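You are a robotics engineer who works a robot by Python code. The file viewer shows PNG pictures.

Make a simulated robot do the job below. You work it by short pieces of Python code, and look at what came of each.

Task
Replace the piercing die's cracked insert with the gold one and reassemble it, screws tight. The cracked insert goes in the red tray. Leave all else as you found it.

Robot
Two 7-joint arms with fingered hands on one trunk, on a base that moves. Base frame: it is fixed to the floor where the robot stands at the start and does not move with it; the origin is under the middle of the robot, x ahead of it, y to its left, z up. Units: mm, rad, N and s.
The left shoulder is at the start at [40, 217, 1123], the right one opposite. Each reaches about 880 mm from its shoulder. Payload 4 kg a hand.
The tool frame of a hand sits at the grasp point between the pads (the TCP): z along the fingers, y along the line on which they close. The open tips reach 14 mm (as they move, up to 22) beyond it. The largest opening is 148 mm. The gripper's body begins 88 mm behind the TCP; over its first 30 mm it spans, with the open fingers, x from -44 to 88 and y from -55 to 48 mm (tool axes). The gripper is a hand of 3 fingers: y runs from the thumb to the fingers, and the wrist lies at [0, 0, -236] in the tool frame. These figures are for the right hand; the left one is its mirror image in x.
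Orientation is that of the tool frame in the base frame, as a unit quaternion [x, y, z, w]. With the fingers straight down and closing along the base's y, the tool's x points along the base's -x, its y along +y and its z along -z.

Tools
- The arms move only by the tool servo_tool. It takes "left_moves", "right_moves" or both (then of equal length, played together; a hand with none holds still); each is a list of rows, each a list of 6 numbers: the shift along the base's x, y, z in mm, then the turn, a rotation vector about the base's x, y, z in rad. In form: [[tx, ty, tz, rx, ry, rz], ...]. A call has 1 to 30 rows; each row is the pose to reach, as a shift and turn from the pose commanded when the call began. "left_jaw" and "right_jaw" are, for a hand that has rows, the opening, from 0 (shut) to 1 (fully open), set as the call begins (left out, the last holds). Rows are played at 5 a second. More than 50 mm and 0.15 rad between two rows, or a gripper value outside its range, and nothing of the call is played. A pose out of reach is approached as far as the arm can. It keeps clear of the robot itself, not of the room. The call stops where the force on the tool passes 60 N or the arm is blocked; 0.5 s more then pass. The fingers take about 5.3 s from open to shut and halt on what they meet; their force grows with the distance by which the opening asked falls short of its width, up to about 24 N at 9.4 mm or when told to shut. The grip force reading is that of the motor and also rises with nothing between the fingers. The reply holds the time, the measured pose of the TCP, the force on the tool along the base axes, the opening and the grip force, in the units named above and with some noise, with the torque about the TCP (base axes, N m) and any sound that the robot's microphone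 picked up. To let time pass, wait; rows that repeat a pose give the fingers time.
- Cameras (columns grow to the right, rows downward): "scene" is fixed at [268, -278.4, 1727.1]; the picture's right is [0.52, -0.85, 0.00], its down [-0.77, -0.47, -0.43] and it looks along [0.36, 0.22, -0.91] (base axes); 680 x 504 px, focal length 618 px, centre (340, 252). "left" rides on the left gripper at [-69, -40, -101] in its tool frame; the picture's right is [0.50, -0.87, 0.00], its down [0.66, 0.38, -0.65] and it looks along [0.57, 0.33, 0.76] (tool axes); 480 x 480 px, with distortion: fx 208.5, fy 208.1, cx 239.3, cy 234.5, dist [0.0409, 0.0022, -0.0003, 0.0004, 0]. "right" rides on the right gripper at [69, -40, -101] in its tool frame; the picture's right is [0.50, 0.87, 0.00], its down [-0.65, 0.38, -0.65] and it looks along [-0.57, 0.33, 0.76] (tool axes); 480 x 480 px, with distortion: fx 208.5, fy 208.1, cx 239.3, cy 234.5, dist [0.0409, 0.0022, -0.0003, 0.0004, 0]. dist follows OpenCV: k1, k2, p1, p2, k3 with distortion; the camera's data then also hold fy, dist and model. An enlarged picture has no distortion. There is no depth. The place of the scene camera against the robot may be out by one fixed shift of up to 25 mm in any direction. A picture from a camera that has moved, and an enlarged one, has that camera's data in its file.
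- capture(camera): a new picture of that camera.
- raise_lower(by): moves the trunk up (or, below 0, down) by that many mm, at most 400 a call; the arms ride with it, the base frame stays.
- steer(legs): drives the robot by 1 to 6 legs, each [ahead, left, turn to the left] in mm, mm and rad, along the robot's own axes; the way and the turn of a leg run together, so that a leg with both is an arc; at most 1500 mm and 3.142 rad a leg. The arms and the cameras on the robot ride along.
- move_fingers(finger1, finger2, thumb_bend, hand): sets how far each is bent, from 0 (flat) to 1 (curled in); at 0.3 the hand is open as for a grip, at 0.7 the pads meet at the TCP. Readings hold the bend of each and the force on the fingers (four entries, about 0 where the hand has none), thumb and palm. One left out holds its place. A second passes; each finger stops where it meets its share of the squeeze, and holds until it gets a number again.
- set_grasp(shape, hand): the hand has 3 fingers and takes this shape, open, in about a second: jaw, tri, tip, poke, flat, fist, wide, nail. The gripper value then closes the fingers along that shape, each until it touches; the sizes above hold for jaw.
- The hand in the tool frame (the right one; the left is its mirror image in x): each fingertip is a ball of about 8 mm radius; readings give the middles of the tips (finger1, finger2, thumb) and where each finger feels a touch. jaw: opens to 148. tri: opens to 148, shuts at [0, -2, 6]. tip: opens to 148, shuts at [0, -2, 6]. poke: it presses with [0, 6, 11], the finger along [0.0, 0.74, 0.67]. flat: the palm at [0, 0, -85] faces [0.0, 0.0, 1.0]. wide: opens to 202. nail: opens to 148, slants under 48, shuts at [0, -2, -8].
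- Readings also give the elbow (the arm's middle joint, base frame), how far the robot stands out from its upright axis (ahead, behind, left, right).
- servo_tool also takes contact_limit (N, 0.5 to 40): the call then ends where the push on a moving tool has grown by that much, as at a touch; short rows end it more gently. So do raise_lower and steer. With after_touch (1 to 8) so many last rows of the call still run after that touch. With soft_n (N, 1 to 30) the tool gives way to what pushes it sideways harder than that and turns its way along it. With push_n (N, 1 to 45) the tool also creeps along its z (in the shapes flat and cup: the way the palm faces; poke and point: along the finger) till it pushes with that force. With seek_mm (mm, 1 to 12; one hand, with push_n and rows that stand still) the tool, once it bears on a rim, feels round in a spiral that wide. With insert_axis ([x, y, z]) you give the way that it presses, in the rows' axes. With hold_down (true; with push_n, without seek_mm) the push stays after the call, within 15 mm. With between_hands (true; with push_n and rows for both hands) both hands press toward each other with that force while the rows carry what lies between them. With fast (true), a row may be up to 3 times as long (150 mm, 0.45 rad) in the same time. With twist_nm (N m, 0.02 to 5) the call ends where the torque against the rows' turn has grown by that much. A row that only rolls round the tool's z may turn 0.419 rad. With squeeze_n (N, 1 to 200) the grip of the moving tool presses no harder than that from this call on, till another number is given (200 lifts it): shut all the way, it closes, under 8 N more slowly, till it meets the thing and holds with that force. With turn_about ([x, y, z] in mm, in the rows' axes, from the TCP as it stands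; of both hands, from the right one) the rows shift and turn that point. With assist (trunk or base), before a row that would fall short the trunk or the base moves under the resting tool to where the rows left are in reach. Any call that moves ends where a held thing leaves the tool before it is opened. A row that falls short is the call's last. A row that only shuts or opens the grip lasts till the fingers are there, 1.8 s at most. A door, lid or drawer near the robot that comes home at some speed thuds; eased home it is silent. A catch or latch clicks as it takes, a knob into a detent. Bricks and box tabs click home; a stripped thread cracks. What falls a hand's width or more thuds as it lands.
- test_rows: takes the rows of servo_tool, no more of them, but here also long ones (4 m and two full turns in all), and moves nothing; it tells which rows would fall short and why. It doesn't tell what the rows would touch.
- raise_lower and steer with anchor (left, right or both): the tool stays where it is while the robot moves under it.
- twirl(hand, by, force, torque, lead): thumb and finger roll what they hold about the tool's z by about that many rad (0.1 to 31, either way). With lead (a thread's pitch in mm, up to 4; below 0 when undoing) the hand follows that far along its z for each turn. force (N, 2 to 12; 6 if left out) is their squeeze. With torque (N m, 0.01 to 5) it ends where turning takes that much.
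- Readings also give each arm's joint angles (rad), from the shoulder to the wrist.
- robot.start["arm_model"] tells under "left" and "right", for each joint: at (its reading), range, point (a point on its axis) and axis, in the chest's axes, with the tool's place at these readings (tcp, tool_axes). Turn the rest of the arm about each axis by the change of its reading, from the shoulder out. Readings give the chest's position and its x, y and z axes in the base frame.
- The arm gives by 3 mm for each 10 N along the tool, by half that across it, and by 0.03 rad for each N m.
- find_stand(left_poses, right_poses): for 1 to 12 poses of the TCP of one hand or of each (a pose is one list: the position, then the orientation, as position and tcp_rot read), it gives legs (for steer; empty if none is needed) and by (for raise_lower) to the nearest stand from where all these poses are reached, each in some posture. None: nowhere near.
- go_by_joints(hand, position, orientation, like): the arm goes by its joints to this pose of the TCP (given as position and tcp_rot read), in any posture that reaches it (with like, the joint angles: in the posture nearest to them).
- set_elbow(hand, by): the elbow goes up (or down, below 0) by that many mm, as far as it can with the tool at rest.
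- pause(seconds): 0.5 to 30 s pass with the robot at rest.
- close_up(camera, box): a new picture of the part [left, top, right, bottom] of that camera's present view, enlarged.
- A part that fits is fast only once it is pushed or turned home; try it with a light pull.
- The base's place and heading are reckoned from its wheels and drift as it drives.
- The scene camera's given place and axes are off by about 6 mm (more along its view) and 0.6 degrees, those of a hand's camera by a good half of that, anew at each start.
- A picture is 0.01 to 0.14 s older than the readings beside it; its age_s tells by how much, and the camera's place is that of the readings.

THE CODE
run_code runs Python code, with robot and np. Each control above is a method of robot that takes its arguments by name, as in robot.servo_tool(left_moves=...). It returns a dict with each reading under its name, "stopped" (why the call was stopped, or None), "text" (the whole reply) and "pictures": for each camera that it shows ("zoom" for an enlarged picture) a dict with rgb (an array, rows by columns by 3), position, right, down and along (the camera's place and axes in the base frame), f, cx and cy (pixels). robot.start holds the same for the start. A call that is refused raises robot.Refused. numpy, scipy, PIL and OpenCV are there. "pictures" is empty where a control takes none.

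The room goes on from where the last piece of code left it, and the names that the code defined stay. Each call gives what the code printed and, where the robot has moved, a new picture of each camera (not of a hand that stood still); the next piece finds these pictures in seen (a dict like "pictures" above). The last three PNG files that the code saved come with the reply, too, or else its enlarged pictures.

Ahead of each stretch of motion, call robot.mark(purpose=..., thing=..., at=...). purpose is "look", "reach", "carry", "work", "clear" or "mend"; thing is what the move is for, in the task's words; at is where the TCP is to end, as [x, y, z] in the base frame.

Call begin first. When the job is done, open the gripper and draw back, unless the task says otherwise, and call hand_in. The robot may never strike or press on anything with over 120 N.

Request:
begin()

```text
The code runs in /workdir/runs/start0.
time: 0.0
left_position: [416.7, 176.4, 1104.9]
left_tcp_rot: [0.0, 1.0, 0.0, -0.001]
left_force: [-0.3, 0.2, -0.4]
left_moment: [-0.01, 0.02, 0.0]
left_gripper_width: 148.1
left_finger_force: 0.1
left_shape: jaw
left_bend: [0.3, 0.3, 0.3]
left_finger forces: [0.0, 0.0, 0.0, 0.0, 0.1, 0.0]
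left_fingertips: [[-71.0, 40.1, 6.3], [70.6, 42.2, 5.7], [-0.2, -83.0, 5.2]]
left_joint angles: [2.049, 0.681, -1.494, 1.883, -1.911, 2.264, -1.115]
left_elbow: [307.1, 423.6, 1267.4]
right_position: [403.0, -206.7, 1049.8]
right_tcp_rot: [0.0, 1.0, -0.001, -0.001]
right_force: [0.5, -0.3, 0.5]
right_moment: [-0.04, 0.0, 0.01]
right_gripper_width: 147.9
right_finger_force: 0.1
right_shape: jaw
right_bend: [0.3, 0.3, 0.3]
right_finger forces: [0.0, 0.0, 0.0, 0.1, 0.0, 0.0]
right_fingertips: [[71.8, 41.2, 5.9], [-70.7, 41.5, 5.6], [0.4, -81.5, 6.4]]
right_joint angles: [1.801, 0.787, -1.297, 2.047, -2.117, 2.391, 2.004]
right_elbow: [304.2, -455.2, 1194.2]
trunk travel left (down, up): [-294.0, 212.0]
robot x, y, heading: [1.6, -0.1, 0.006]
stands out: [512.0, 276.0, 488.0, 526.0]
chest position: [4.6, -0.7, 1122.8]
chest axes: [[1.0, 0.0, -0.0043], [0.0, 1.0, 0.0002], [0.0043, -0.0002, 1.0]]
at 0 s; pictures: scene, right, left
```

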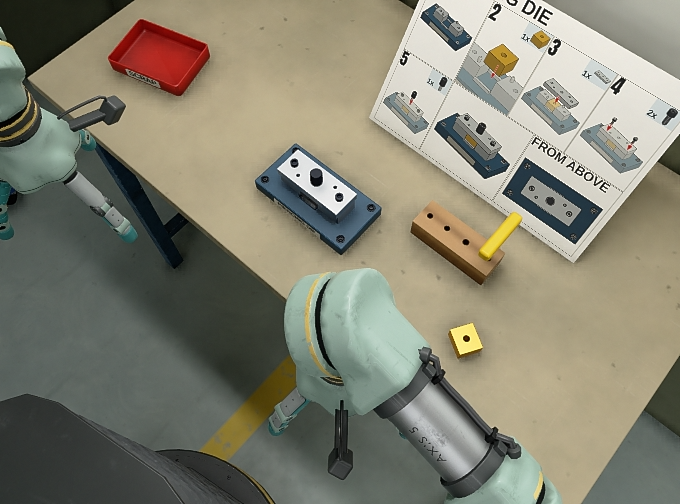

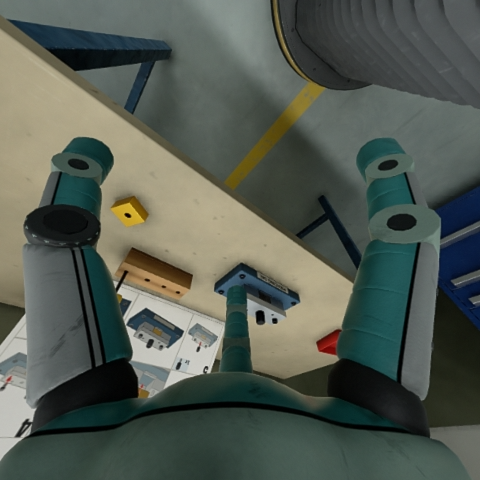

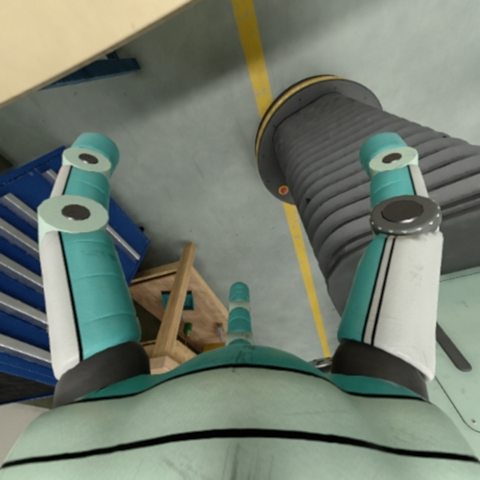

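```python
from PIL import Image
import os
print(os.getcwd())
def zoom(cam, box, name):
    r = robot.close_up(camera=cam, box=box)
    p = r['pictures']['zoom']
    Image.fromarray(p['rgb']).save(name)
    return p
z1 = zoom('scene',[370,0,680,270],'board.png')
z2 = zoom('scene',[250,135,390,260],'die.png')
z3 = zoom('scene',[400,190,540,370],'block.png')
print({k:(v if k!='rgb' else v.shape) for k,v in z1.items()})
print(robot.start.keys())
print(robot.start['arm_model'])
```

```text
/workdir/runs/start0
{'position': array([ 268. , -278.4, 1727.1]), 'right': array([ 0.5238, -0.8518,  0.    ]), 'down': array([-0.771 , -0.4741, -0.4253]), 'along': array([ 0.3623,  0.2228, -0.905 ]), 'f': 1152.6, 'cx': 45.3, 'cy': 470.4, 'age_s': 0.045, 'rgb': (504, 680, 3)}
dict_keys(['stopped', 'text', 'time', 'left_position', 'left_tcp_rot', 'left_force', 'left_moment', 'left_gripper_width', 'left_finger_force', 'left_shape', 'left_bend', 'left_finger forces', 'left_fingertips', 'left_joint angles', 'left_elbow', 'right_position', 'right_tcp_rot', 'right_force', 'right_moment', 'right_gripper_width', 'right_finger_force', 'right_shape', 'right_bend', 'right_finger forces', 'right_fingertips', 'right_joint angles', 'right_elbow', 'trunk travel left (down, up)', 'robot x, y, heading', 'stands out', 'chest position', 'chest axes', 'pictures', 'arm_model'])
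{'left': {'at': [2.04867, 0.68155, -1.49453, 1.88269, -1.91148, 2.26369, -1.11561], 'range': [[-1.15192, 2.96706], [-0.40143, 2.56563], [-2.56563, 2.56563], [0.03491, 2.51327], [-2.86234, 2.86234], [-2.86234, 2.86234], [-3.00197, 3.00197]], 'point': [[35.2, 146.6, 0.9], [35.2, 216.8, 0.9], [110.6, 285.8, 40.4], [302.2, 423.6, 143.2], [352.0, 351.8, 177.3], [405.9, 176.1, 221.0], [406.3, 176.1, 166.0]], 'axis': [[0.0, -1.0, 0.0002], [-0.4636, 0.0002, 0.886], [-0.6881, -0.6301, -0.3599], [0.5048, -0.0593, -0.8612], [-0.285, 0.9303, -0.2311], [0.3765, 0.778, 0.503], [-0.0076, 0.0, 1.0]], 'slides': [False, False, False, False, False, False, False], 'tcp': [407.7, 176.1, -14.7], 'tool_axes': [[-1.0, -0.0006, -0.0076], [-0.0006, 1.0, 0.0], [0.0076, 0.0, -1.0]]}, 'right': {'at': [1.8017, 0.78784, -1.29713, 2.04657, -2.11778, 2.39023, 2.00346], 'range': [[-1.15192, 2.96706], [-0.40143, 2.56563], [-2.56563, 2.56563], [0.03491, 2.51327], [-2.86234, 2.86234], [-2.86234, 2.86234], [-3.00197, 3.00197]], 'point': [[35.2, -146.2, 1.0], [35.2, -216.4, 1.0], [110.4, -294.0, 19.0], [303.8, -454.8, 73.7], [350.0, -381.9, 110.6], [391.5, -206.5, 167.1], [391.9, -206.5, 112.1]], 'axis': [[0.0, -1.0, 0.0002], [0.2329, -0.0002, -0.9725], [0.686, -0.7088, 0.1644], [-0.4105, -0.1904, 0.8917], [0.2199, 0.9284, 0.2995], [-0.3596, 0.7861, -0.5028], [0.0073, 0.0001, -1.0]], 'slides': [False, False, False, False, False, False, False], 'tcp': [393.2, -206.5, -68.5], 'tool_axes': [[-1.0, -0.0003, -0.0073], [-0.0003, 1.0, 0.0001], [0.0073, 0.0001, -1.0]]}}
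at 0 s; pictures: board.png, die.png, block.png
```

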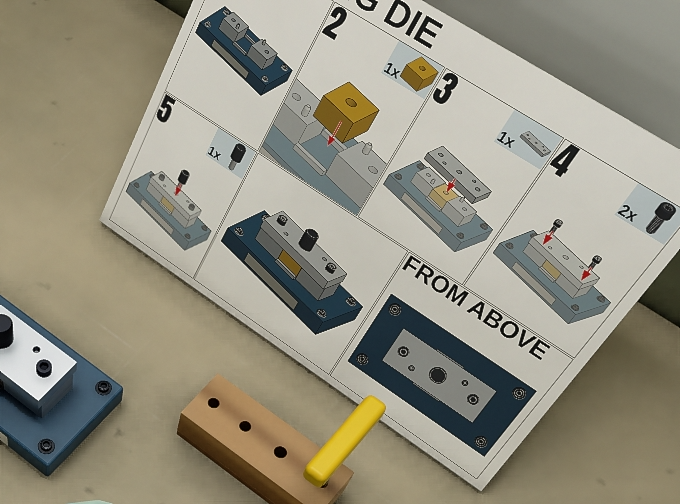

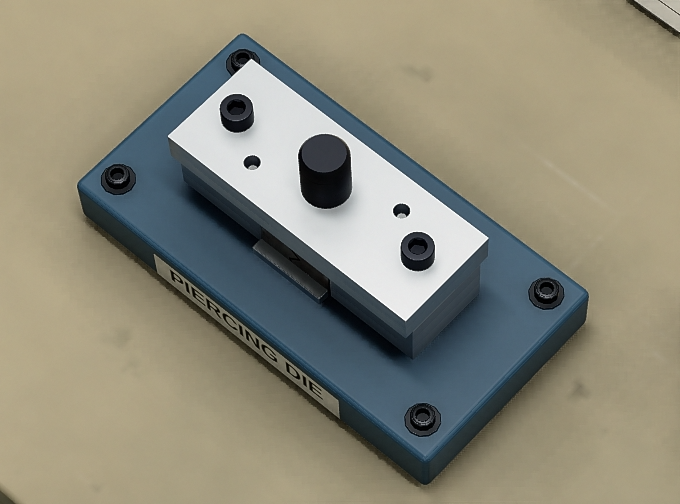

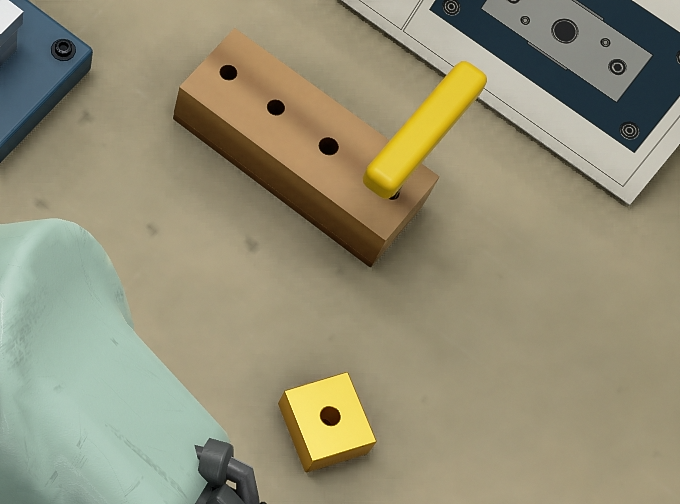

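```python
z = zoom('scene',[405,0,555,115],'b1.png')
z = zoom('scene',[515,50,680,180],'b2.png')
z = zoom('scene',[490,140,620,250],'b3.png')
```

```text
at 0 s; pictures: b1.png, b2.png, b3.png
```

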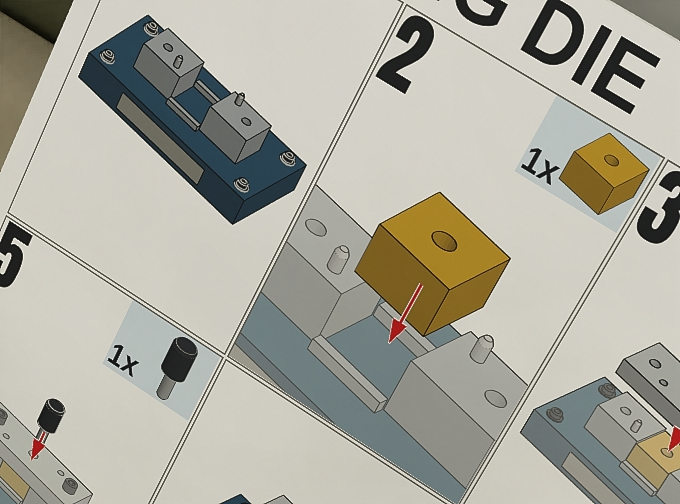

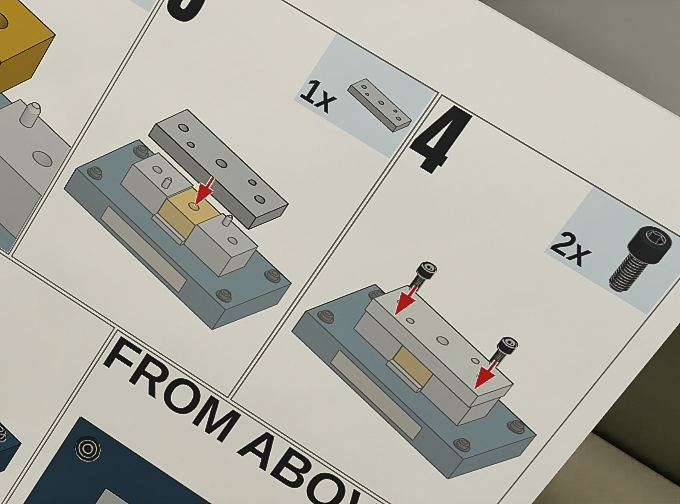

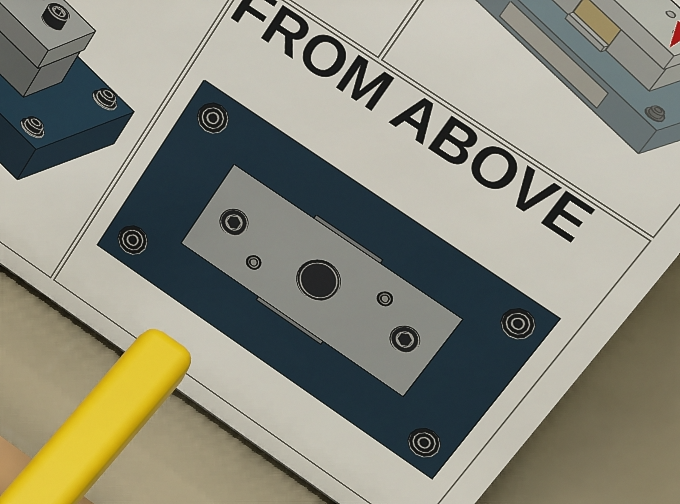

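```python
zr1 = zoom('right',[95,230,205,340],'r1.png')
zr2 = zoom('right',[205,245,305,345],'r2.png')
zr3 = zoom('right',[90,170,170,250],'r3.png')
print({k:(v if k!='rgb' else v.shape) for k,v in zr1.items()})
print({k:(v if k!='rgb' else v.shape) for k,v in robot.start['pictures']['right'].items()})
```

```text
{'position': array([ 335.6, -246.6, 1150.4]), 'right': array([-4.991e-01,  8.666e-01,  8.000e-04]), 'down': array([0.6574, 0.3781, 0.6518]), 'along': array([ 0.5645,  0.3258, -0.7584]), 'f': 918.1, 'cx': 626.5, 'cy': 19.6, 'age_s': 0.046, 'rgb': (480, 480, 3)}
{'position': array([ 335.6, -246.6, 1150.4]), 'right': array([-4.991e-01,  8.666e-01,  8.000e-04]), 'down': array([0.6574, 0.3781, 0.6518]), 'along': array([ 0.5645,  0.3258, -0.7584]), 'f': 208.5, 'cx': 239.3, 'cy': 234.5, 'fy': 208.1, 'dist': array([ 0.0409,  0.0022, -0.0003,  0.0004,  0.    ]), 'model': 'radial', 'age_s': 0.046, 'rgb': (480, 480, 3)}
at 0 s; pictures: r1.png, r2.png, r3.png
```

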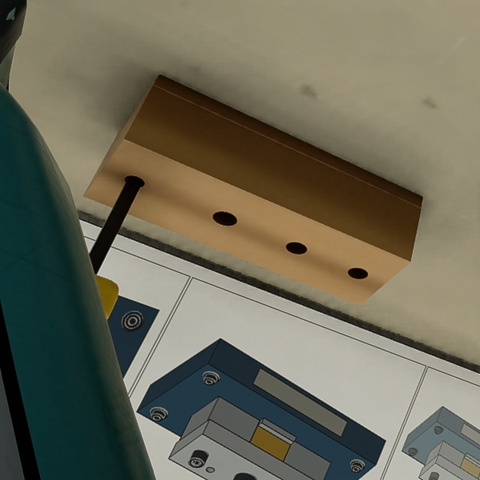

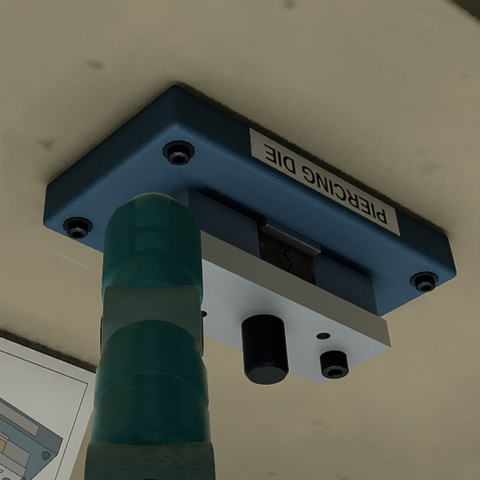

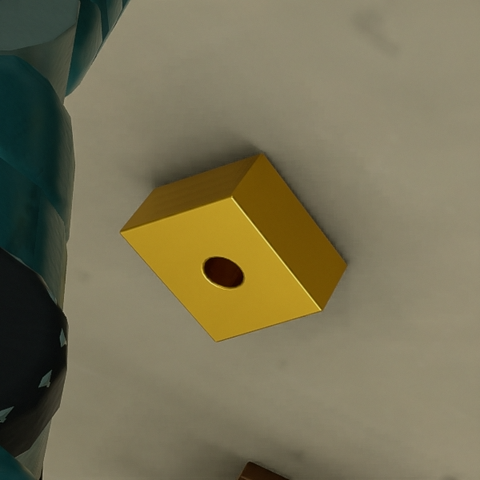

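```python
import cv2
from scipy.spatial.transform import Rotation as Rot
np.set_printoptions(precision=2, suppress=True, linewidth=150)
def ray(p,u,v):
    if 'dist' in p and p['dist'] is not None:
        K=np.array([[p['f'],0,p['cx']],[0,p.get('fy',p['f']),p['cy']],[0,0,1]])
        x,y=cv2.undistortPoints(np.array([[[u,v]]],float),K,np.array(p['dist'],float))[0,0]
    else:
        x,y=(u-p['cx'])/p['f'],(v-p['cy'])/p['f']
    d=np.array(p['right'])*x+np.array(p['down'])*y+np.array(p['along'])
    return np.array(p['position'],float), d/np.linalg.norm(d)
def tri(*obs):
    A=np.zeros((3,3));b=np.zeros(3);rs=[]
    for p,u,v in obs:
        o,d=ray(p,u,v);M=np.eye(3)-np.outer(d,d);A+=M;b+=M@o;rs.append((o,M))
    X=np.linalg.solve(A,b)
    return X,[round(float(np.linalg.norm(M@(X-o))),1) for o,M in rs]
def onz(p,u,v,z):
    o,d=ray(p,u,v);return o+d*(z-o[2])/d[2]
def proj(p,X):
    d=np.array(X,float)-p['position'];x,y,z=d@p['right'],d@p['down'],d@p['along']
    x/=z;y/=z
    if 'dist' in p and p['dist'] is not None:
        k1,k2,p1,p2,k3=p['dist'];r2=x*x+y*y;s=1+k1*r2+k2*r2*r2
        x,y=x*s+2*p1*x*y+p2*(r2+2*x*x),y*s+p1*(r2+2*y*y)+2*p2*x*y
    return np.array([p['cx']+p['f']*x,p['cy']+p.get('fy',p['f'])*y])
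pairs={'gold hole':((z3,330,415),(zr3,223,272)),
'g1':((z3,285,392),(zr3,321,311)),'g2':((z3,347,373),(zr3,217,342)),'g3':((z3,376,441),(zr3,121,232)),'g4':((z3,311,461),(zr3,232,197)),
'g4b':((z3,305,471),(zr3,263,152)),'g1b':((z3,279,403),(zr3,348,264)),
'h1':((z3,228,72),(zr1,358,273)),'h2':((z3,276,107),(zr1,296,248)),'h3':((z3,328,146),(zr1,225,218)),'h4':((z3,391,193),(zr1,134,181)),
'blk nl':((z3,180,88),(zr1,411,261)),'blk nr':((z3,386,240),(zr1,124,139)),'blk nrb':((z3,372,266),(zr1,160,74)),'blk nlb':((z3,174,119),(zr1,423,196)),
'punch':((z2,324,153),(zr2,267,375)),'sL':((z2,236,107),(zr2,335,372)),'dowL':((z2,252,162),(zr2,323,336)),
'c nl':((z2,118,176),(zr2,425,285)),'c nr':((z2,422,415),(zr2,179,157)),'c fr':((z2,546,289),(zr2,77,231)),
'plate nl':((z2,168,136),(zr2,391,347)),'base nrb':((z2,425,485),(zr2,175,84)),
}
for k,v in pairs.items(): print(k,*tri(*v))
```

```text
gold hole [ 580.69 -296.79  890.95] [3.1, 3.1]
g1 [ 579.54 -272.14  891.98] [3.1, 3.1]
g2 [ 605.55 -294.    890.13] [2.9, 2.9]
g3 [ 580.62 -321.63  890.99] [2.5, 2.5]
g4 [ 553.16 -298.88  895.04] [2.7, 2.7]
g4b [ 554.34 -299.32  873.15] [3.0, 3.0]
g1b [ 581.09 -272.09  869.24] [3.2, 3.2]
h1 [ 724.89 -164.25  897.54] [5.1, 5.1]
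h2 [ 718.21 -196.3   899.01] [4.8, 4.8]
h3 [ 710.86 -230.51  900.07] [4.5, 4.5]
h4 [ 702.02 -270.61  902.04] [4.1, 4.1]
blk nl [ 702.79 -146.32  897.55] [4.8, 4.8]
blk nr [ 676.18 -279.63  902.48] [3.6, 3.6]
blk nrb [ 677.61 -279.75  863.87] [3.6, 3.6]
blk nlb [ 704.   -146.66  858.66] [4.9, 4.9]
punch [680.47  10.66 937.66] [5.9, 5.9]
sL [689.73  57.2  920.41] [6.1, 6.1]
dowL [675.67  41.16 913.31] [6.1, 6.1]
c nl [660.42  97.97 877.57] [6.0, 6.0]
c nr [629.51 -63.45 882.55] [5.7, 5.7]
c fr [700.35 -76.4  883.02] [5.8, 5.8]
plate nl [669.42  76.12 912.09] [6.0, 6.0]
base nrb [615.49 -73.41 856.43] [5.7, 5.7]
at 0 s; pictures: none, as the robot has not moved
```

```python
S0=robot.start['pictures']['scene']; R0=robot.start['pictures']['right']; L0=robot.start['pictures']['left']
for n,(u,v) in {'edge1':(28,78),'edge2':(285,303),'edge3':(420,447),'redge1':(680,360),'redge2':(588,504),'board bl':(370,120),'board br':(574,263),'tray':(159,58)}.items():
    print(n,onz(S0,u,v,860))
for n,(u,v) in {'e1':(0,20),'e2':(230,192),'e3':(352,277)}.items(): print(n,onz(R0,u,v,860))
for n,(u,v) in {'e1':(0,103),'e2':(190,0)}.items(): print(n,onz(L0,u,v,860))
z4=zoom('scene',[95,5,225,105],'tray.png')
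z5=zoom('scene',[0,150,150,262],'lhand.png')
z6=zoom('scene',[240,370,370,490],'rhand.png')
q=[0,1,0,0]
print(robot.find_stand(right_poses=[[680,10,930]+q,[690,57,1010]+q,[702,-270,1020]+q,[725,-164,910]+q,[580,-297,880]+q],left_poses=[[680,10,890]+q,[670,380,900]+q]))
```

```text
edge1 [615.76 590.49 860.  ]
edge2 [500.4  -39.05 860.  ]
edge3 [ 423.75 -309.5   860.  ]
redge1 [ 724.72 -569.79  860.  ]
redge2 [ 475.44 -529.85  860.  ]
board bl [856.54  22.78 860.  ]
board br [ 787.8  -381.43  860.  ]
tray [774.95 420.13 860.  ]
e1 [ 434.68 -446.    860.  ]
e2 [ 483.11 -178.13  860.  ]
e3 [535.33 153.78 860.  ]
e1 [593.55 448.96 860.  ]
e2 [544.04 165.95 860.  ]
{'stopped': None, 'text': 'legs: [[225.0, 75.0, 0.0]]\nby: 0.0', 'legs': [[225.0, 75.0, 0.0]], 'by': 0.0, 'pictures': {}}
at 0 s; pictures: scene, tray.png, lhand.png, rhand.png
```

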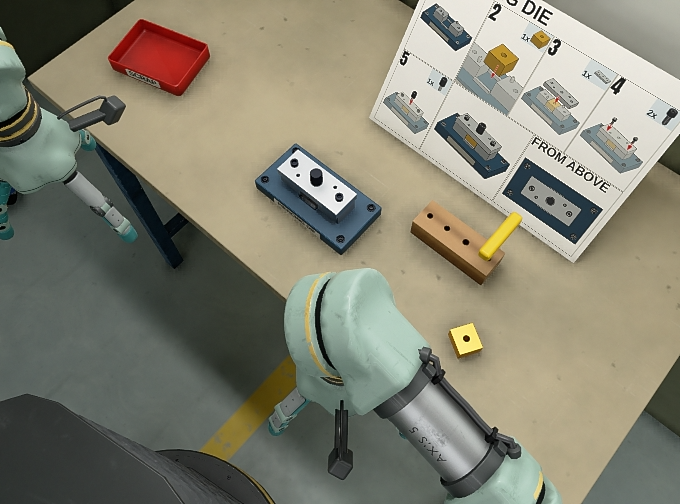

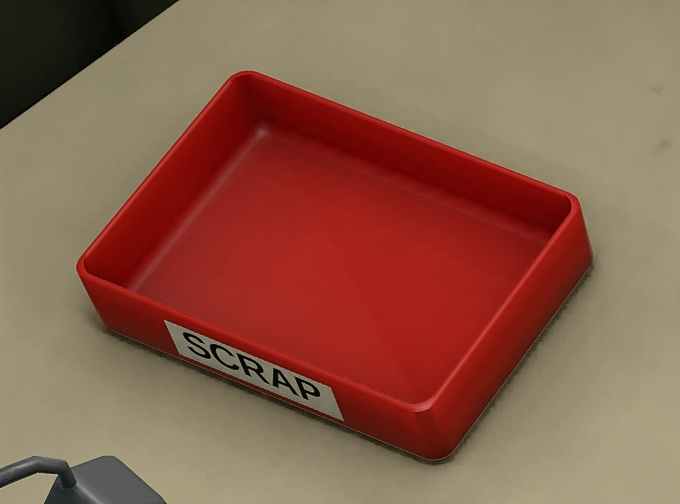

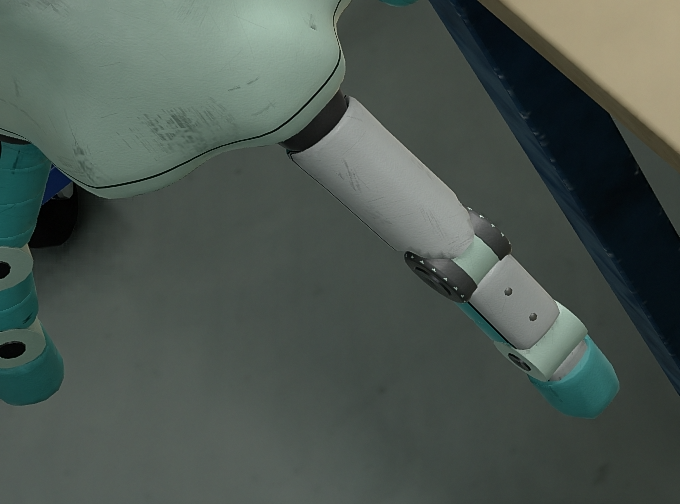

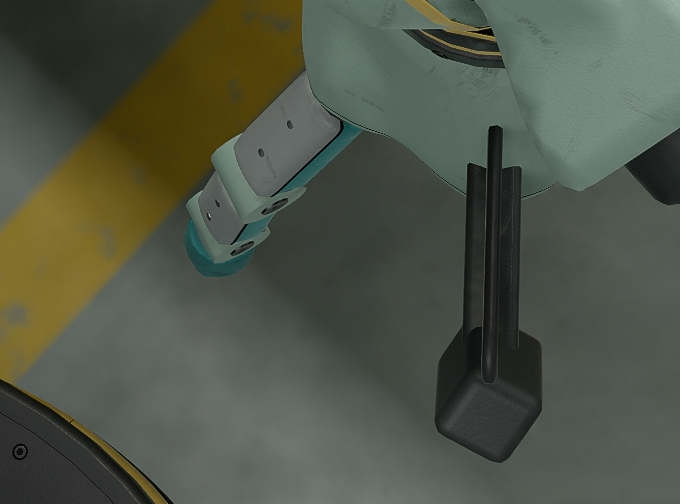

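```python
def axdist(p,u,v,c=(0,0)):
    o,d=ray(p,u,v); t=-((o[:2]-c)@d[:2])/(d[:2]@d[:2]); X=o+t*d; return np.linalg.norm(X[:2]-c),X
for uv in [(296,30),(330,72),(400,108),(470,140)]: print('R',axdist(R0,*uv))
for uv in [(280,150),(300,220),(330,300),(400,112),(470,138),(256,150)]: print('L',axdist(L0,*uv))
for z in range(900,1020,10): print(z,proj(zr1,[702,-270.6,z])-proj(zr1,[702,-270.6,902])+[134,181],proj(z3,[702,-270.6,z])-proj(z3,[702,-270.6,902])+[391,193])
st=robot.start
for h,zz in (('left',z5),('right',z6)):
    R=Rot.from_quat(st[h+'_tcp_rot']);P=np.array(st[h+'_position'])
    for t in st[h+'_fingertips']: print(h,P+R.apply(t),proj(zz,P+R.apply(t)))
print(proj(z6,R0['position']),proj(S0,L0['position']), z5['f'],z6['f'])
```

```text
R (np.float64(73.43312728485459), array([  53.24,   50.58, -939.97]))
R (np.float64(234.6076332257534), array([221.28,  77.94, 147.53]))
R (np.float64(264.513164392651), array([256.36,  65.16, 675.19]))
R (np.float64(273.5331456084438), array([266.91,  59.83, 853.38]))
L (np.float64(145.97567889620765), array([  2.22, 145.96, -25.8 ]))
L (np.float64(173.52956387970875), array([ 12.59, 173.07, 635.14]))
L (np.float64(173.35941707813362), array([ 12.52, 172.91, 938.65]))
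L (np.float64(231.04787590786063), array([ 157.83, -168.74,  552.33]))
L (np.float64(229.26492377899896), array([ 155.95, -168.05,  775.6 ]))
L (np.float64(274.1509853496315), array([ 79.78, 262.29,  -1.5 ]))
900 [135.88 177.28] [390.16 194.57]
910 [126.33 196.19] [394.39 186.65]
920 [116.39 215.87] [398.72 178.56]
930 [106.04 236.37] [403.13 170.31]
940 [ 95.25 257.73] [407.63 161.88]
950 [ 83.99 280.01] [412.22 153.28]
960 [ 72.24 303.28] [416.92 144.49]
970 [ 59.96 327.61] [421.71 135.52]
980 [ 47.1  353.05] [426.61 126.36]
990 [ 33.64 379.7 ] [431.62 116.99]
1000 [ 19.53 407.64] [436.73 107.41]
1010 [  4.72 436.97] [441.96  97.62]
left [ 487.69  216.5  1098.46] [407.67 -41.4 ]
left [ 346.09  218.6  1099.34] [ 27.26 345.65]
left [ 416.89   93.4  1099.7 ] [588.61 363.44]
right [ 331.19 -165.51 1043.96] [241.55 237.33]
right [ 473.69 -165.21 1043.98] [ 527.91 -212.83]
right [ 402.59 -288.21 1043.56] [794.44 251.39]
[525.99 338.78] [109.78 114.9 ] 2778.6 2593.4
at 0 s; pictures: none, as the robot has not moved
```

```python
robot.mark(purpose="reach", thing="piercing die", at=[560,-230,1050])
r=robot.steer(legs=[[195,60,-0.178]])
print(r['text'])
print({k:{a:b for a,b in v.items() if a!='rgb'} for k,v in r['pictures'].items()})
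```

```text
time: 2.6
left_position: [638.7, 140.1, 1102.5]
left_tcp_rot: [0.089, 0.996, 0.0, 0.0]
left_force: [0.8, 0.5, -0.6]
left_moment: [0.01, 0.01, 0.01]
left_gripper_width: 148.1
left_finger_force: 0.0
left_shape: jaw
left_bend: [0.3, 0.3, 0.3]
left_finger forces: [0.1, 0.0, 0.0, 0.0, 0.0, 0.0]
left_fingertips: [[-71.0, 40.1, 6.3], [70.6, 42.2, 5.7], [-0.2, -83.0, 5.2]]
left_joint angles: [2.049, 0.682, -1.494, 1.883, -1.911, 2.264, -1.115]
left_elbow: [572.1, 402.2, 1262.1]
right_position: [556.4, -233.0, 1050.6]
right_tcp_rot: [0.089, 0.996, 0.0, -0.001]
right_force: [-0.1, -0.4, 1.0]
right_moment: [0.02, -0.02, 0.03]
right_gripper_width: 147.9
right_finger_force: 0.1
right_shape: jaw
right_bend: [0.3, 0.3, 0.3]
right_finger forces: [0.0, 0.0, 0.0, 0.1, 0.0, 0.0]
right_fingertips: [[71.8, 41.2, 5.9], [-70.7, 41.5, 5.6], [0.4, -81.5, 6.4]]
right_joint angles: [1.801, 0.787, -1.297, 2.047, -2.117, 2.391, 2.004]
right_elbow: [422.3, -462.1, 1198.0]
trunk travel left (down, up): [-294.0, 212.0]
robot x, y, heading: [200.8, 39.0, -0.175]
stands out: [511.0, 276.0, 488.0, 526.0]
chest position: [201.7, 39.3, 1123.2]
chest axes: [[0.9841, -0.1778, -0.0038], [0.1779, 0.9841, 0.0002], [0.0037, -0.0009, 1.0]]
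{}
at 3 s; pictures: scene, right, left
```

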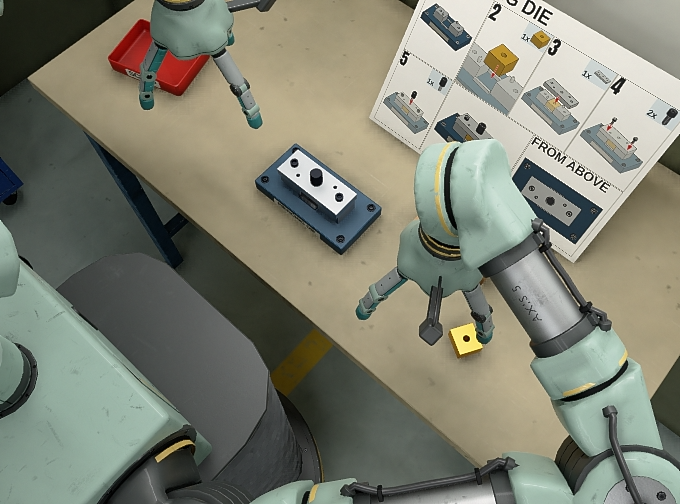

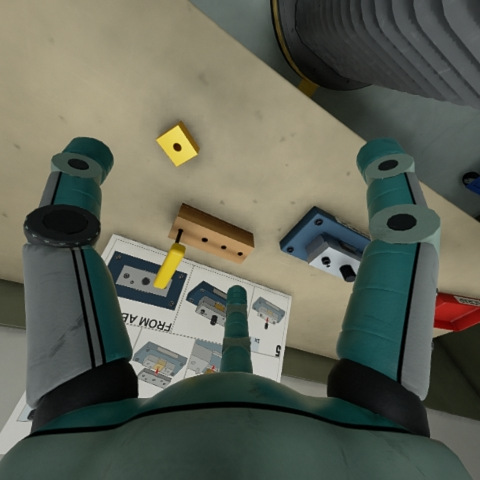

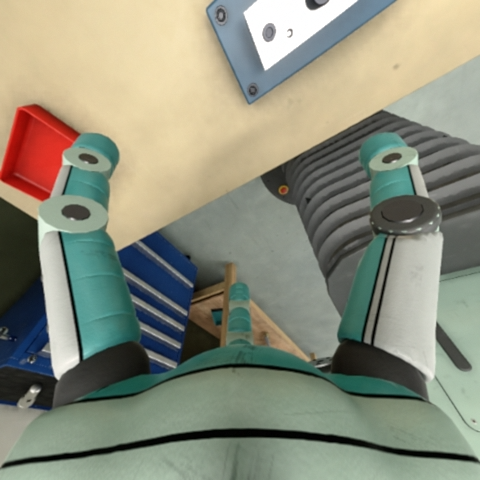

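```python
last=r
st1=r
R1=seen['right'];L1=seen['left'];S1=seen['scene']
a1=zoom('right',[150,195,260,305],'r1.png')
a2=zoom('right',[272,195,372,295],'r2.png')
a3=zoom('right',[138,105,218,185],'r3.png')
for p in (a1,a2,a3,R1): print({k:v for k,v in p.items() if k!='rgb'})
c=robot.capture(camera='right');print(c.keys(), c['text'])
```

```text
{'position': array([ 480.8, -260.4, 1149.7]), 'right': array([-0.34,  0.94,  0.  ]), 'down': array([0.71, 0.26, 0.65]), 'along': array([ 0.61,  0.22, -0.76]), 'f': 911.5, 'cx': 388.5, 'cy': 172.6, 'age_s': 0.025}
{'position': array([ 480.8, -260.4, 1149.7]), 'right': array([-0.34,  0.94,  0.  ]), 'down': array([0.71, 0.26, 0.65]), 'along': array([ 0.61,  0.22, -0.76]), 'f': 1001.8, 'cx': -151.6, 'cy': 189.7, 'age_s': 0.025}
{'position': array([ 480.8, -260.4, 1149.7]), 'right': array([-0.34,  0.94,  0.  ]), 'down': array([0.71, 0.26, 0.65]), 'along': array([ 0.61,  0.22, -0.76]), 'f': 1264.2, 'cx': 607.0, 'cy': 775.3, 'age_s': 0.025}
{'position': array([ 480.8, -260.4, 1149.7]), 'right': array([-0.34,  0.94,  0.  ]), 'down': array([0.71, 0.26, 0.65]), 'along': array([ 0.61,  0.22, -0.76]), 'f': 208.5, 'cx': 239.3, 'cy': 234.5, 'fy': 208.1, 'dist': array([ 0.04,  0.  , -0.  ,  0.  ,  0.  ]), 'model': 'radial', 'age_s': 0.025}
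dict_keys(['stopped', 'text', 'taken', 'pictures']) taken
at 3 s; pictures: r1.png, r2.png, r3.png
```

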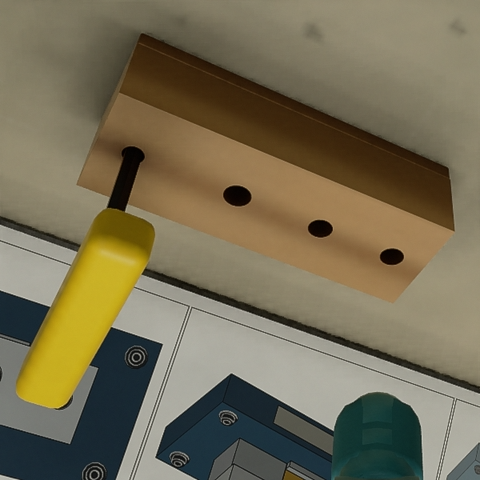

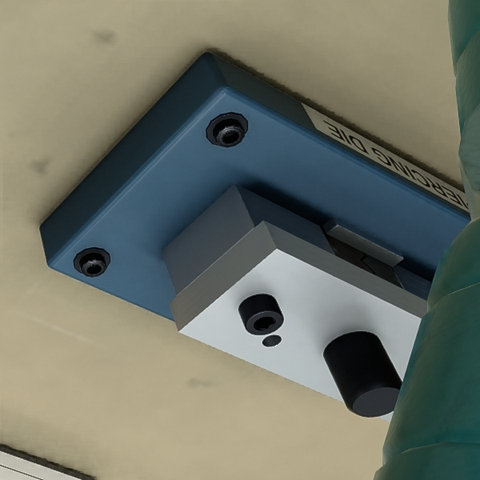

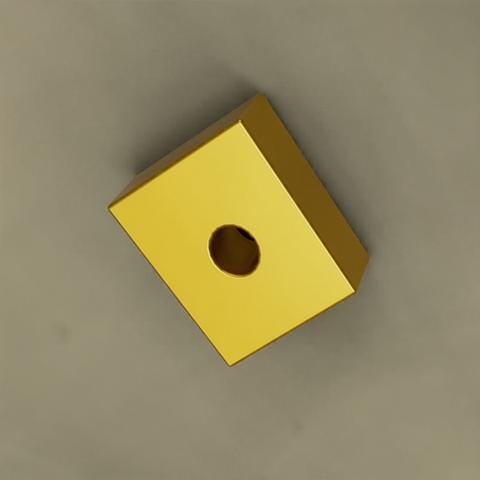

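```python
a4=zoom('left',[205,0,335,130],'l1.png')
a5=zoom('scene',[265,140,378,224],'s1.png')
a6=zoom('left',[0,95,110,205],'l2.png')
```

```text
at 3 s; pictures: l1.png, s1.png, l2.png
```

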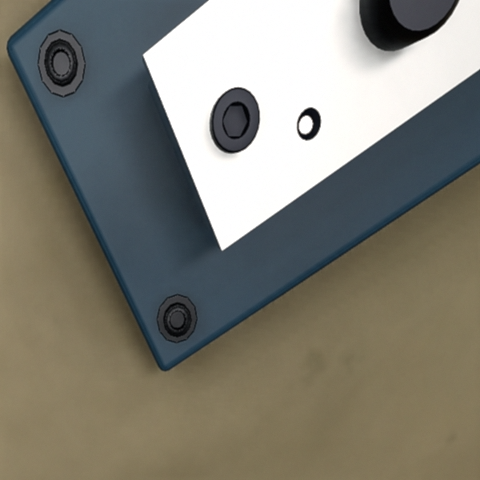

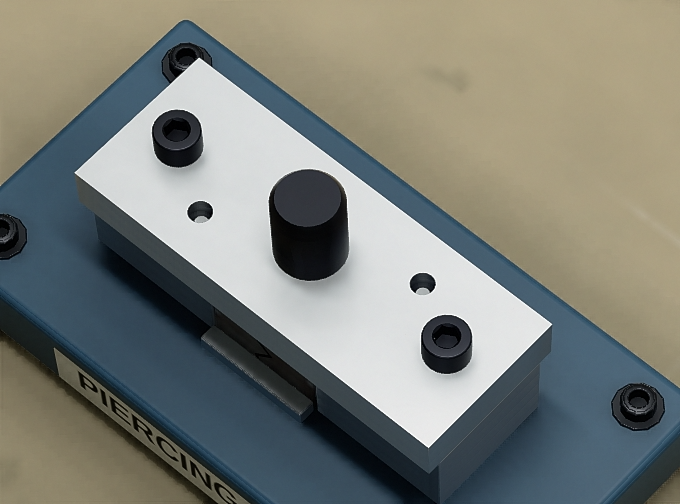

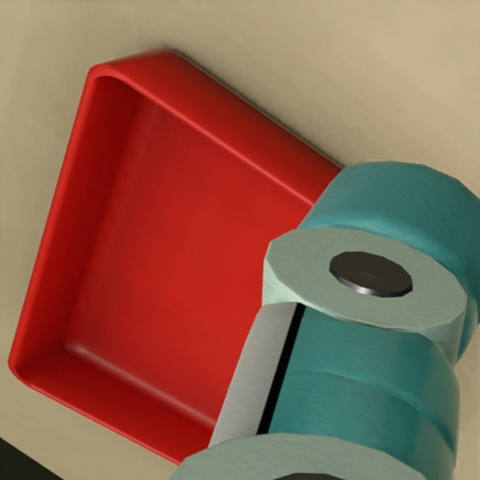

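```python
from scipy.optimize import least_squares
OBS=[]  # (cam, view, pic, name, u, v, sigma)
def add(cam,view,p,d,s=1.5):
    for n,(u,v) in d.items(): OBS.append((cam,view,{k:x for k,x in p.items() if k!='rgb'},n,u,v,s))
add('scene','S',z3,{'gh':(330,415),'g1':(285,392),'g2':(347,373),'g3':(376,441),'g4':(311,461),'g4b':(305,471),'g1b':(279,403),'h1':(228,72),'h2':(276,107),'h3':(328,146),'bnl':(180,88),'bnr':(386,240),'bnrb':(372,266),'bnlb':(174,119),'bfl':(236,30),'bfr':(439,177)})
add('scene','S',z2,{'cnl':(118,175),'cnr':(422,415),'cfr':(546,288)},2)
add('scene','S',a5,{'punch':(309,198),'sL':(176,129),'sR':(447,335),'dL':(200,211.5),'dR':(423,284),'pnl':(75,175),'pfl':(199,58),'pfr':(552,325),'pnr':(429,448)})
add('right','R0',zr3,{'gh':(223,272),'g1':(321,311),'g2':(217,342),'g3':(121,232),'g4':(232,197),'g4b':(263,152),'g1b':(348,264)})
add('right','R0',zr1,{'h1':(358,273),'h2':(296,248),'h3':(225,218),'h4':(134,181),'bnl':(411,261),'bnr':(124,139),'bnrb':(160,74),'bnlb':(423,196)})
add('right','R0',zr2,{'punch':(267,375),'sL':(335,372),'dL':(323,336),'cnl':(425,286),'cnr':(179,158),'cfr':(77,232),'pnl':(391,347)})
add('right','R1',a3,{'gh':(234,250),'g1':(355,291),'g2':(230,366),'g3':(108,208),'g4':(240,120),'g4b':(262,92),'g1b':(369,255)})
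add('right','R1',a1,{'h1':(392,256.5),'h2':(320,228),'h3':(237,195.5),'h4':(133,155),'bnl':(455,232),'bnr':(117,93),'bnrb':(141,33),'bnlb':(449,167),'bfl':(395,303),'bfr':(77,184)})
add('right','R1',a2,{'punch':(377,402),'sR':(265,323),'dR':(271.5,341),'cnr':(229,135),'cfr':(93,267),'pnr':(277,248),'pfr':(179,332)})
add('left','L1',a4,{'sL':(235,120),'dL':(308.5,124),'pnl':(222,251),'pfl':(143,55),'cnl':(177,319)})
GROUPS=[['gh','g1','g2','g3','g4'],['h1','h2','h3','h4','bnl','bnr','bfl','bfr'],['g4b','g1b','bnrb','bnlb'],['dL','dR','pnl','pfl','pfr','pnr'],['sL','sR'],['cnl','cnr','cfr']]
CAL={c:np.zeros(6) for c in('scene','left','right')}
def corr(p,c,vw=None):
    M=np.array([p['right'],p['down'],p['along']]).T
    U,_,Vt=np.linalg.svd(M);M=U@Vt
    pos=np.array(p['position'])+M@c[:3]; M=M@Rot.from_rotvec(c[3:]).as_matrix()
    if vw is not None:
        pos=pos+vw[:3]; M=Rot.from_rotvec(vw[3:]).as_matrix()@M
    q=dict(p);q.update(position=pos,right=M[:,0],down=M[:,1],along=M[:,2]);return q
PTS={}; FIX=[]; ZFIX=[]
def BA(verbose=True):
    names=sorted({o[3] for o in OBS});views=sorted({o[1] for o in OBS if o[0]!='scene'});cams=list(CAL)
    for n in names:
        if n not in PTS:
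            ob=[(corr(o[2],CAL[o[0]]),o[4],o[5]) for o in OBS if o[3]==n]
            PTS[n]=tri(*ob)[0] if len(ob)>1 else onz(*ob[0],900)
    x0=np.concatenate([PTS[n] for n in names]+[CAL[c] for c in cams]+[np.zeros(6) for v in views])
    def un(x):
        P={n:x[3*i:3*i+3] for i,n in enumerate(names)};k=3*len(names)
        C={c:x[k+6*i:k+6*i+6] for i,c in enumerate(cams)};k+=18
        V={v:x[k+6*i:k+6*i+6] for i,v in enumerate(views)};return P,C,V
    def res(x):
        P,C,V=un(x);out=[];cache={}
        for cam,view,p,n,u,v,s in OBS:
            key=(view,p['f'],p['cx'],p['cy'])
            if key not in cache: cache[key]=corr(p,C[cam],V.get(view))
            out+=list((proj(cache[key],P[n])-[u,v])/s)
        out+=list(C['scene']/[15,15,15,.01,.01,.01])
        for c in('left','right'): out+=list(C[c]/[2,2,3,.005,.005,.005])
        for v in views: out+=list(V[v]/([4,4,1,.002,.002,.008] if v=='R0' else [.6,.6,.6,.002,.002,.002]))
        for g in GROUPS:
            zs=np.array([P[n][2] for n in g if n in P]);out+=list((zs-zs.mean())/0.2)
        for n,X,s in FIX: out+=list((P[n]-X)/s)
        return np.array(out)
    s=least_squares(res,x0,x_scale='jac',loss='soft_l1',f_scale=2)
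    P,C,V=un(s.x);PTS.update(P);CAL.update(C)
    cov=np.linalg.pinv(s.jac.T@s.jac);sP,sC,_=un(np.sqrt(np.diag(cov)))
    rr=res(s.x)[:2*len(OBS)].reshape(-1,2)
    print('rms',rr.std(),[(o[1],o[3],e.round(1)) for o,e in zip(OBS,rr) if np.abs(e).max()>2])
    if verbose:
        for n in names: print(n,P[n],sP[n])
    for c in cams: print(c,C[c][:3],C[c][3:]*1000,sC[c][:3],sC[c][3:]*1000)
    for v in views: print(v,V[v][:3],V[v][3:]*1000)
    return V
V=BA()
D=lambda a,b:np.linalg.norm(PTS[a]-PTS[b])
ang=lambda a,b:np.arctan2(*(PTS[b]-PTS[a])[[1,0]])
for a,b in [('g1','g2'),('g2','g3'),('g4','g3'),('g1','g4'),('pnl','pfl'),('pnr','pfr'),('pnr','pnl'),('pfr','pfl'),('sR','sL'),('h1','h2'),('h2','h3'),('h3','h4'),('bnr','bnl')]: print(a,b,D(a,b),ang(a,b))
t1=zoom('scene',[130,50,280,140],'t1.png');t2=zoom('scene',[345,260,505,360],'t2.png')
for h,zz in (('left',t1),('right',t2)):
    R=Rot.from_quat(st1[h+'_tcp_rot']);P=np.array(st1[h+'_position'])
    for t in st1[h+'_fingertips']: print(h,P+R.apply(t),proj(corr(zz,CAL['scene']),P+R.apply(t)))
```

```text
rms 0.3205729586630684 []
bfl [ 760.45 -153.89  888.18] [2.75 2.31 3.39]
bfr [ 737.28 -291.1   888.17] [2.75 2.7  3.39]
bnl [ 711.87 -145.49  888.17] [2.46 2.19 3.39]
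bnlb [ 712.51 -145.8   848.13] [2.66 2.25 3.68]
bnr [ 689.1  -283.14  888.17] [2.47 2.59 3.39]
bnrb [ 689.93 -282.99  848.12] [2.66 2.65 3.68]
cfr [706.98 -74.84 875.84] [2.44 2.13 3.46]
cnl [661.68  98.85 875.85] [2.33 2.62 3.46]
cnr [634.04 -62.2  875.85] [2.15 2.08 3.46]
dL [677.99  42.58 910.19] [2.25 2.34 3.16]
dR [689.89 -18.48 910.19] [2.24 2.15 3.17]
g1 [ 593.05 -275.43  870.67] [2.21 2.49 3.52]
g1b [ 593.08 -275.42  848.13] [2.24 2.52 3.68]
g2 [ 619.24 -298.33  870.65] [2.32 2.64 3.52]
g3 [ 593.54 -327.7   870.63] [2.28 2.82 3.52]
g4 [ 567.28 -304.46  870.66] [2.21 2.65 3.52]
g4b [ 567.38 -304.73  848.14] [2.23 2.69 3.68]
gh [ 593.28 -301.61  870.65] [2.25 2.64 3.52]
h1 [ 734.18 -164.12  888.16] [2.59 2.24 3.39]
h2 [ 728.7  -196.81  888.16] [2.58 2.29 3.39]
h3 [ 722.49 -232.07  888.16] [2.58 2.39 3.39]
h4 [ 715.69 -273.53  888.17] [2.65 2.58 3.39]
pfl [717.73  69.03 910.19] [2.41 2.43 3.17]
pfr [696.85 -53.06 910.2 ] [2.25 2.08 3.17]
pnl [670.44  76.86 910.14] [2.26 2.44 3.17]
pnr [649.74 -45.02 910.19] [2.1  2.06 3.17]
punch [684.22  11.96 933.85] [2.28 2.27 3.17]
sL [691.96  58.52 917.95] [2.29 2.37 3.15]
sR [676.23 -34.04 917.95] [2.18 2.1  3.15]
scene [ 8.31 -5.77 -7.2 ] [-5.23 -1.68  0.62] [5.93 6.64 6.11] [6.97 6.19 4.33]
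left [ 0.37 -0.72 -3.05] [ 2.15  1.38 -0.37] [1.96 1.84 2.59] [4.76 4.81 4.78]
right [ 1.78 -0.7   0.47] [-1.25  2.27 -0.22] [2.03 1.92 2.39] [3.63 3.87 3.86]
L1 [ 0.07 -0.1   0.04] [-0.32 -0.18  0.19]
R0 [-3.83 -0.96  0.01] [-0.14 -0.14  2.03]
R1 [-0.    0.13 -0.06] [0.46 0.01 0.13]
g1 g2 34.787621583030294 -0.7184328988974876
g2 g3 39.035359216578485 -2.2896852343035956
g4 g3 35.06623465165501 -0.7244133288227512
g1 g4 38.8267671970542 -2.2968471693510404
pnl pfl 47.93181755908448 -0.16409071063469707
pnr pfr 47.788327933247196 -0.16905199981439928
pnr pnl 123.63366240187665 1.4025412531561106
pfr pfl 123.87142601124594 1.4013863152286439
sR sL 93.88421294312676 1.4025073381539923
h1 h2 33.146226179429625 -1.7371124119539734
h2 h3 35.81016310652397 -1.7451257122135098
h3 h4 42.01129241005461 -1.7332726252990134
bnr bnl 139.5212111233917 1.4068599216294069
left [ 715.68  166.98 1096.2 ] [444.65   7.19]
left [ 576.7   194.15 1096.8 ] [ 78.18 286.36]
left [ 624.18   58.38 1097.3 ] [566.86 373.29]
right [ 493.03 -179.72 1044.84] [ 75.27 264.31]
right [ 633.33 -204.69 1044.85] [391.4  -78.59]
right [ 541.54 -313.14 1044.22] [585.89 364.02]
at 3 s; pictures: t1.png, t2.png
```

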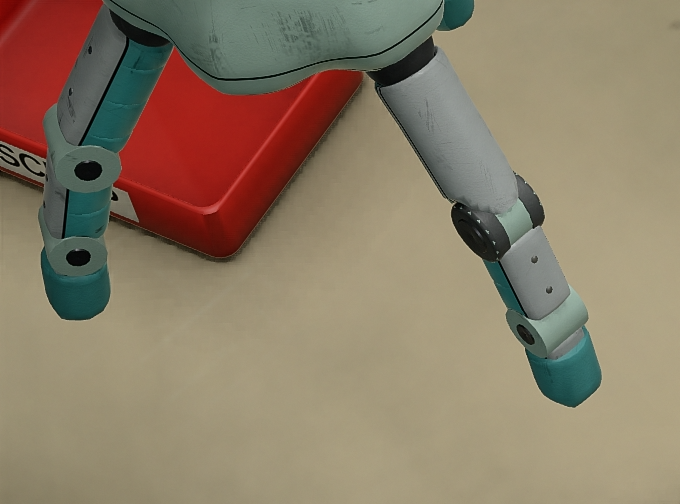

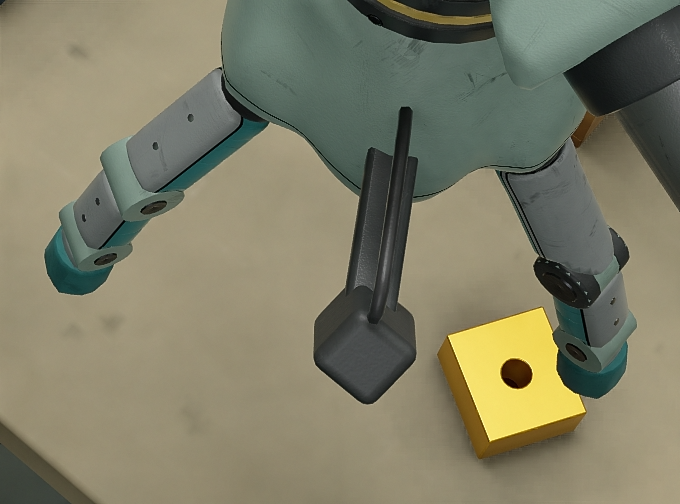

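```python
cs=lambda p:corr(p,CAL['scene']); cr=lambda p:corr(p,CAL['right']); cl=lambda p:corr(p,CAL['left'])
def size(p,X,px): return px*((np.array(X)-p['position'])@p['along'])/p['f']
print('punch d',size(cs(a5),PTS['punch'],78),'screw d',size(cs(a5),PTS['sR'],50),'holes',[size(cs(z3),PTS[h],w) for h,w in(('h1',18),('h2',18.5),('h3',21))])
# key handle
for z in (965,970,975,980):
    print(z,[onz(cs(z3),*uv,z)[:2] for uv in[(366,172),(391,190),(463,60),(488,76)]])
    print('  ',[onz(cr(a1),*uv,z)[:2] for uv in[(148,258),(95,240),(60,408),(17,395)]])
Q0=Rot.from_quat([0,1,0,0])
def Ry(psi): return Rot.from_rotvec([0,0,psi])*Q0
def pose(h,r=None):
    r=r or last; return np.array(r[h+'_position'],float),Rot.from_quat(r[h+'_tcp_rot'])
def yaw(h,r=None):
    y=pose(h,r)[1].apply([0,1,0]);return np.arctan2(-y[0],y[1])
def path(h,wps,blend=25):
    # dense path through way points (pos, Rot or yaw or None), corners rounded
    P,R=pose(h);ps=[P];rs=[R]
    for p,o in wps:
        ps.append(np.array(p,float));rs.append(rs[-1] if o is None else (o if isinstance(o,Rot) else Ry(o)))
    L=[max(np.linalg.norm(ps[i+1]-ps[i]),(rs[i+1]*rs[i].inv()).magnitude()*300,1e-3) for i in range(len(wps))]
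    S=np.concatenate([[0],np.cumsum(L)])
    def lin(s):
        i=min(max(np.searchsorted(S,s,side='right')-1,0),len(L)-1);t=(s-S[i])/L[i]
        return ps[i]+t*(ps[i+1]-ps[i]),Rot.from_rotvec((rs[i+1]*rs[i].inv()).as_rotvec()*t)*rs[i]
    def at(f):
        s=f*S[-1];p,o=lin(s)
        for i in range(1,len(L)):
            b=min(blend,L[i-1]/2,L[i]/2)
            if abs(s-S[i])<b:
                t=(s-S[i]+b)/(2*b);p=(1-t)**2*lin(S[i]-b)[0]+2*t*(1-t)*ps[i]+t*t*lin(S[i]+b)[0]
        return [float(x) for x in np.concatenate([p-P,(o*R.inv()).as_rotvec()])]
    return at,S[-1]
def prof(n):
    w=np.minimum(np.minimum(np.arange(1,n+1)-.3,np.arange(n,0,-1)-.4),2.5);return np.cumsum(w)/w.sum()
def rows(step=40,nmin=2,blend=25,**hands):
    pa={h:path(h,w,blend) for h,w in hands.items() if w};Lm=max(v[1] for v in pa.values());n=nmin
    while np.diff(np.r_[0,prof(n)]).max()*Lm>step: n+=1
    return {h+'_moves':[v[0](f) for f in prof(n)] for h,v in pa.items()}
def show(h,r=None):
    r=r or last
    z=pose(h,r)[1].apply([0,0,1])
    print(h,'t',r['time'],'stop',r['stopped'],'| p',r[h+'_position'],'yaw %.3f'%yaw(h,r),'z',z[:2].round(3).tolist(),'F',r[h+'_force'],'M',r[h+'_moment'],'w',r[h+'_gripper_width'],'ff',r[h+'_finger_force'],r[h+'_finger forces'],'bend',r[h+'_bend'],'tips',r[h+'_fingertips'],'j',r[h+'_joint angles'])
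def sv(**kw):
    global last
    last=robot.servo_tool(**kw)
    for h in('left','right'):
        if h+'_moves' in kw: show(h)
    extra=[l for l in last['text'].split('\n') if l.split(':')[0] not in robot.start]
    if extra: print(extra)
    return last
def go(right=None,left=None,step=40,nmin=2,blend=25,**kw):
    return sv(**rows(step,nmin,blend,right=right,left=left),**kw)
TH=-0.168
rw=rows(right=[([600,-150,1045],TH),([684,12,975],TH)],left=[([670,250,1085],0.45),([760,280,1010],TH+np.pi/2)],blend=60)
print(len(rw['left_moves']));print(robot.test_rows(**rw)['text'])
```

```text
punch d 19.791663303491912 screw d 12.705463963389935 holes [np.float64(9.998135511601417), np.float64(10.17724866162962), np.float64(11.430609272653825)]
965 [array([ 678.97, -258.81]), array([ 676.61, -273.53]), array([ 761.08, -272.95]), array([ 759.29, -287.58])]
   [array([ 683.71, -258.69]), array([ 681.45, -274.18]), array([ 767.77, -273.86]), array([ 765.04, -288.39])]
970 [array([ 676.34, -258.98]), array([ 674.  , -273.61]), array([ 757.93, -273.03]), array([ 756.15, -287.56])]
   [array([ 678.17, -258.69]), array([ 675.97, -273.76]), array([ 759.95, -273.46]), array([ 757.29, -287.59])]
975 [array([ 673.72, -259.15]), array([ 671.39, -273.68]), array([ 754.77, -273.1 ]), array([ 753.  , -287.53])]
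   [array([ 672.63, -258.69]), array([ 670.49, -273.35]), array([ 752.12, -273.05]), array([ 749.54, -286.78])]
980 [array([ 671.09, -259.31]), array([ 668.78, -273.75]), array([ 751.61, -273.17]), array([ 749.86, -287.51])]
   [array([ 667.09, -258.7 ]), array([ 665.01, -272.93]), array([ 744.3 , -272.64]), array([ 741.79, -285.98])]
15
every row is in reach
left fingertips at the last pose, as now bent (base frame): [[730.0, 357.0, 1006.0], [707.0, 217.0, 1006.0], [840.0, 267.0, 1006.0]]
right fingertips at the last pose, as now bent (base frame): [[619.0, 64.0, 969.0], [759.0, 40.0, 969.0], [669.0, -69.0, 969.0]]
at 3 s; pictures: scene
```

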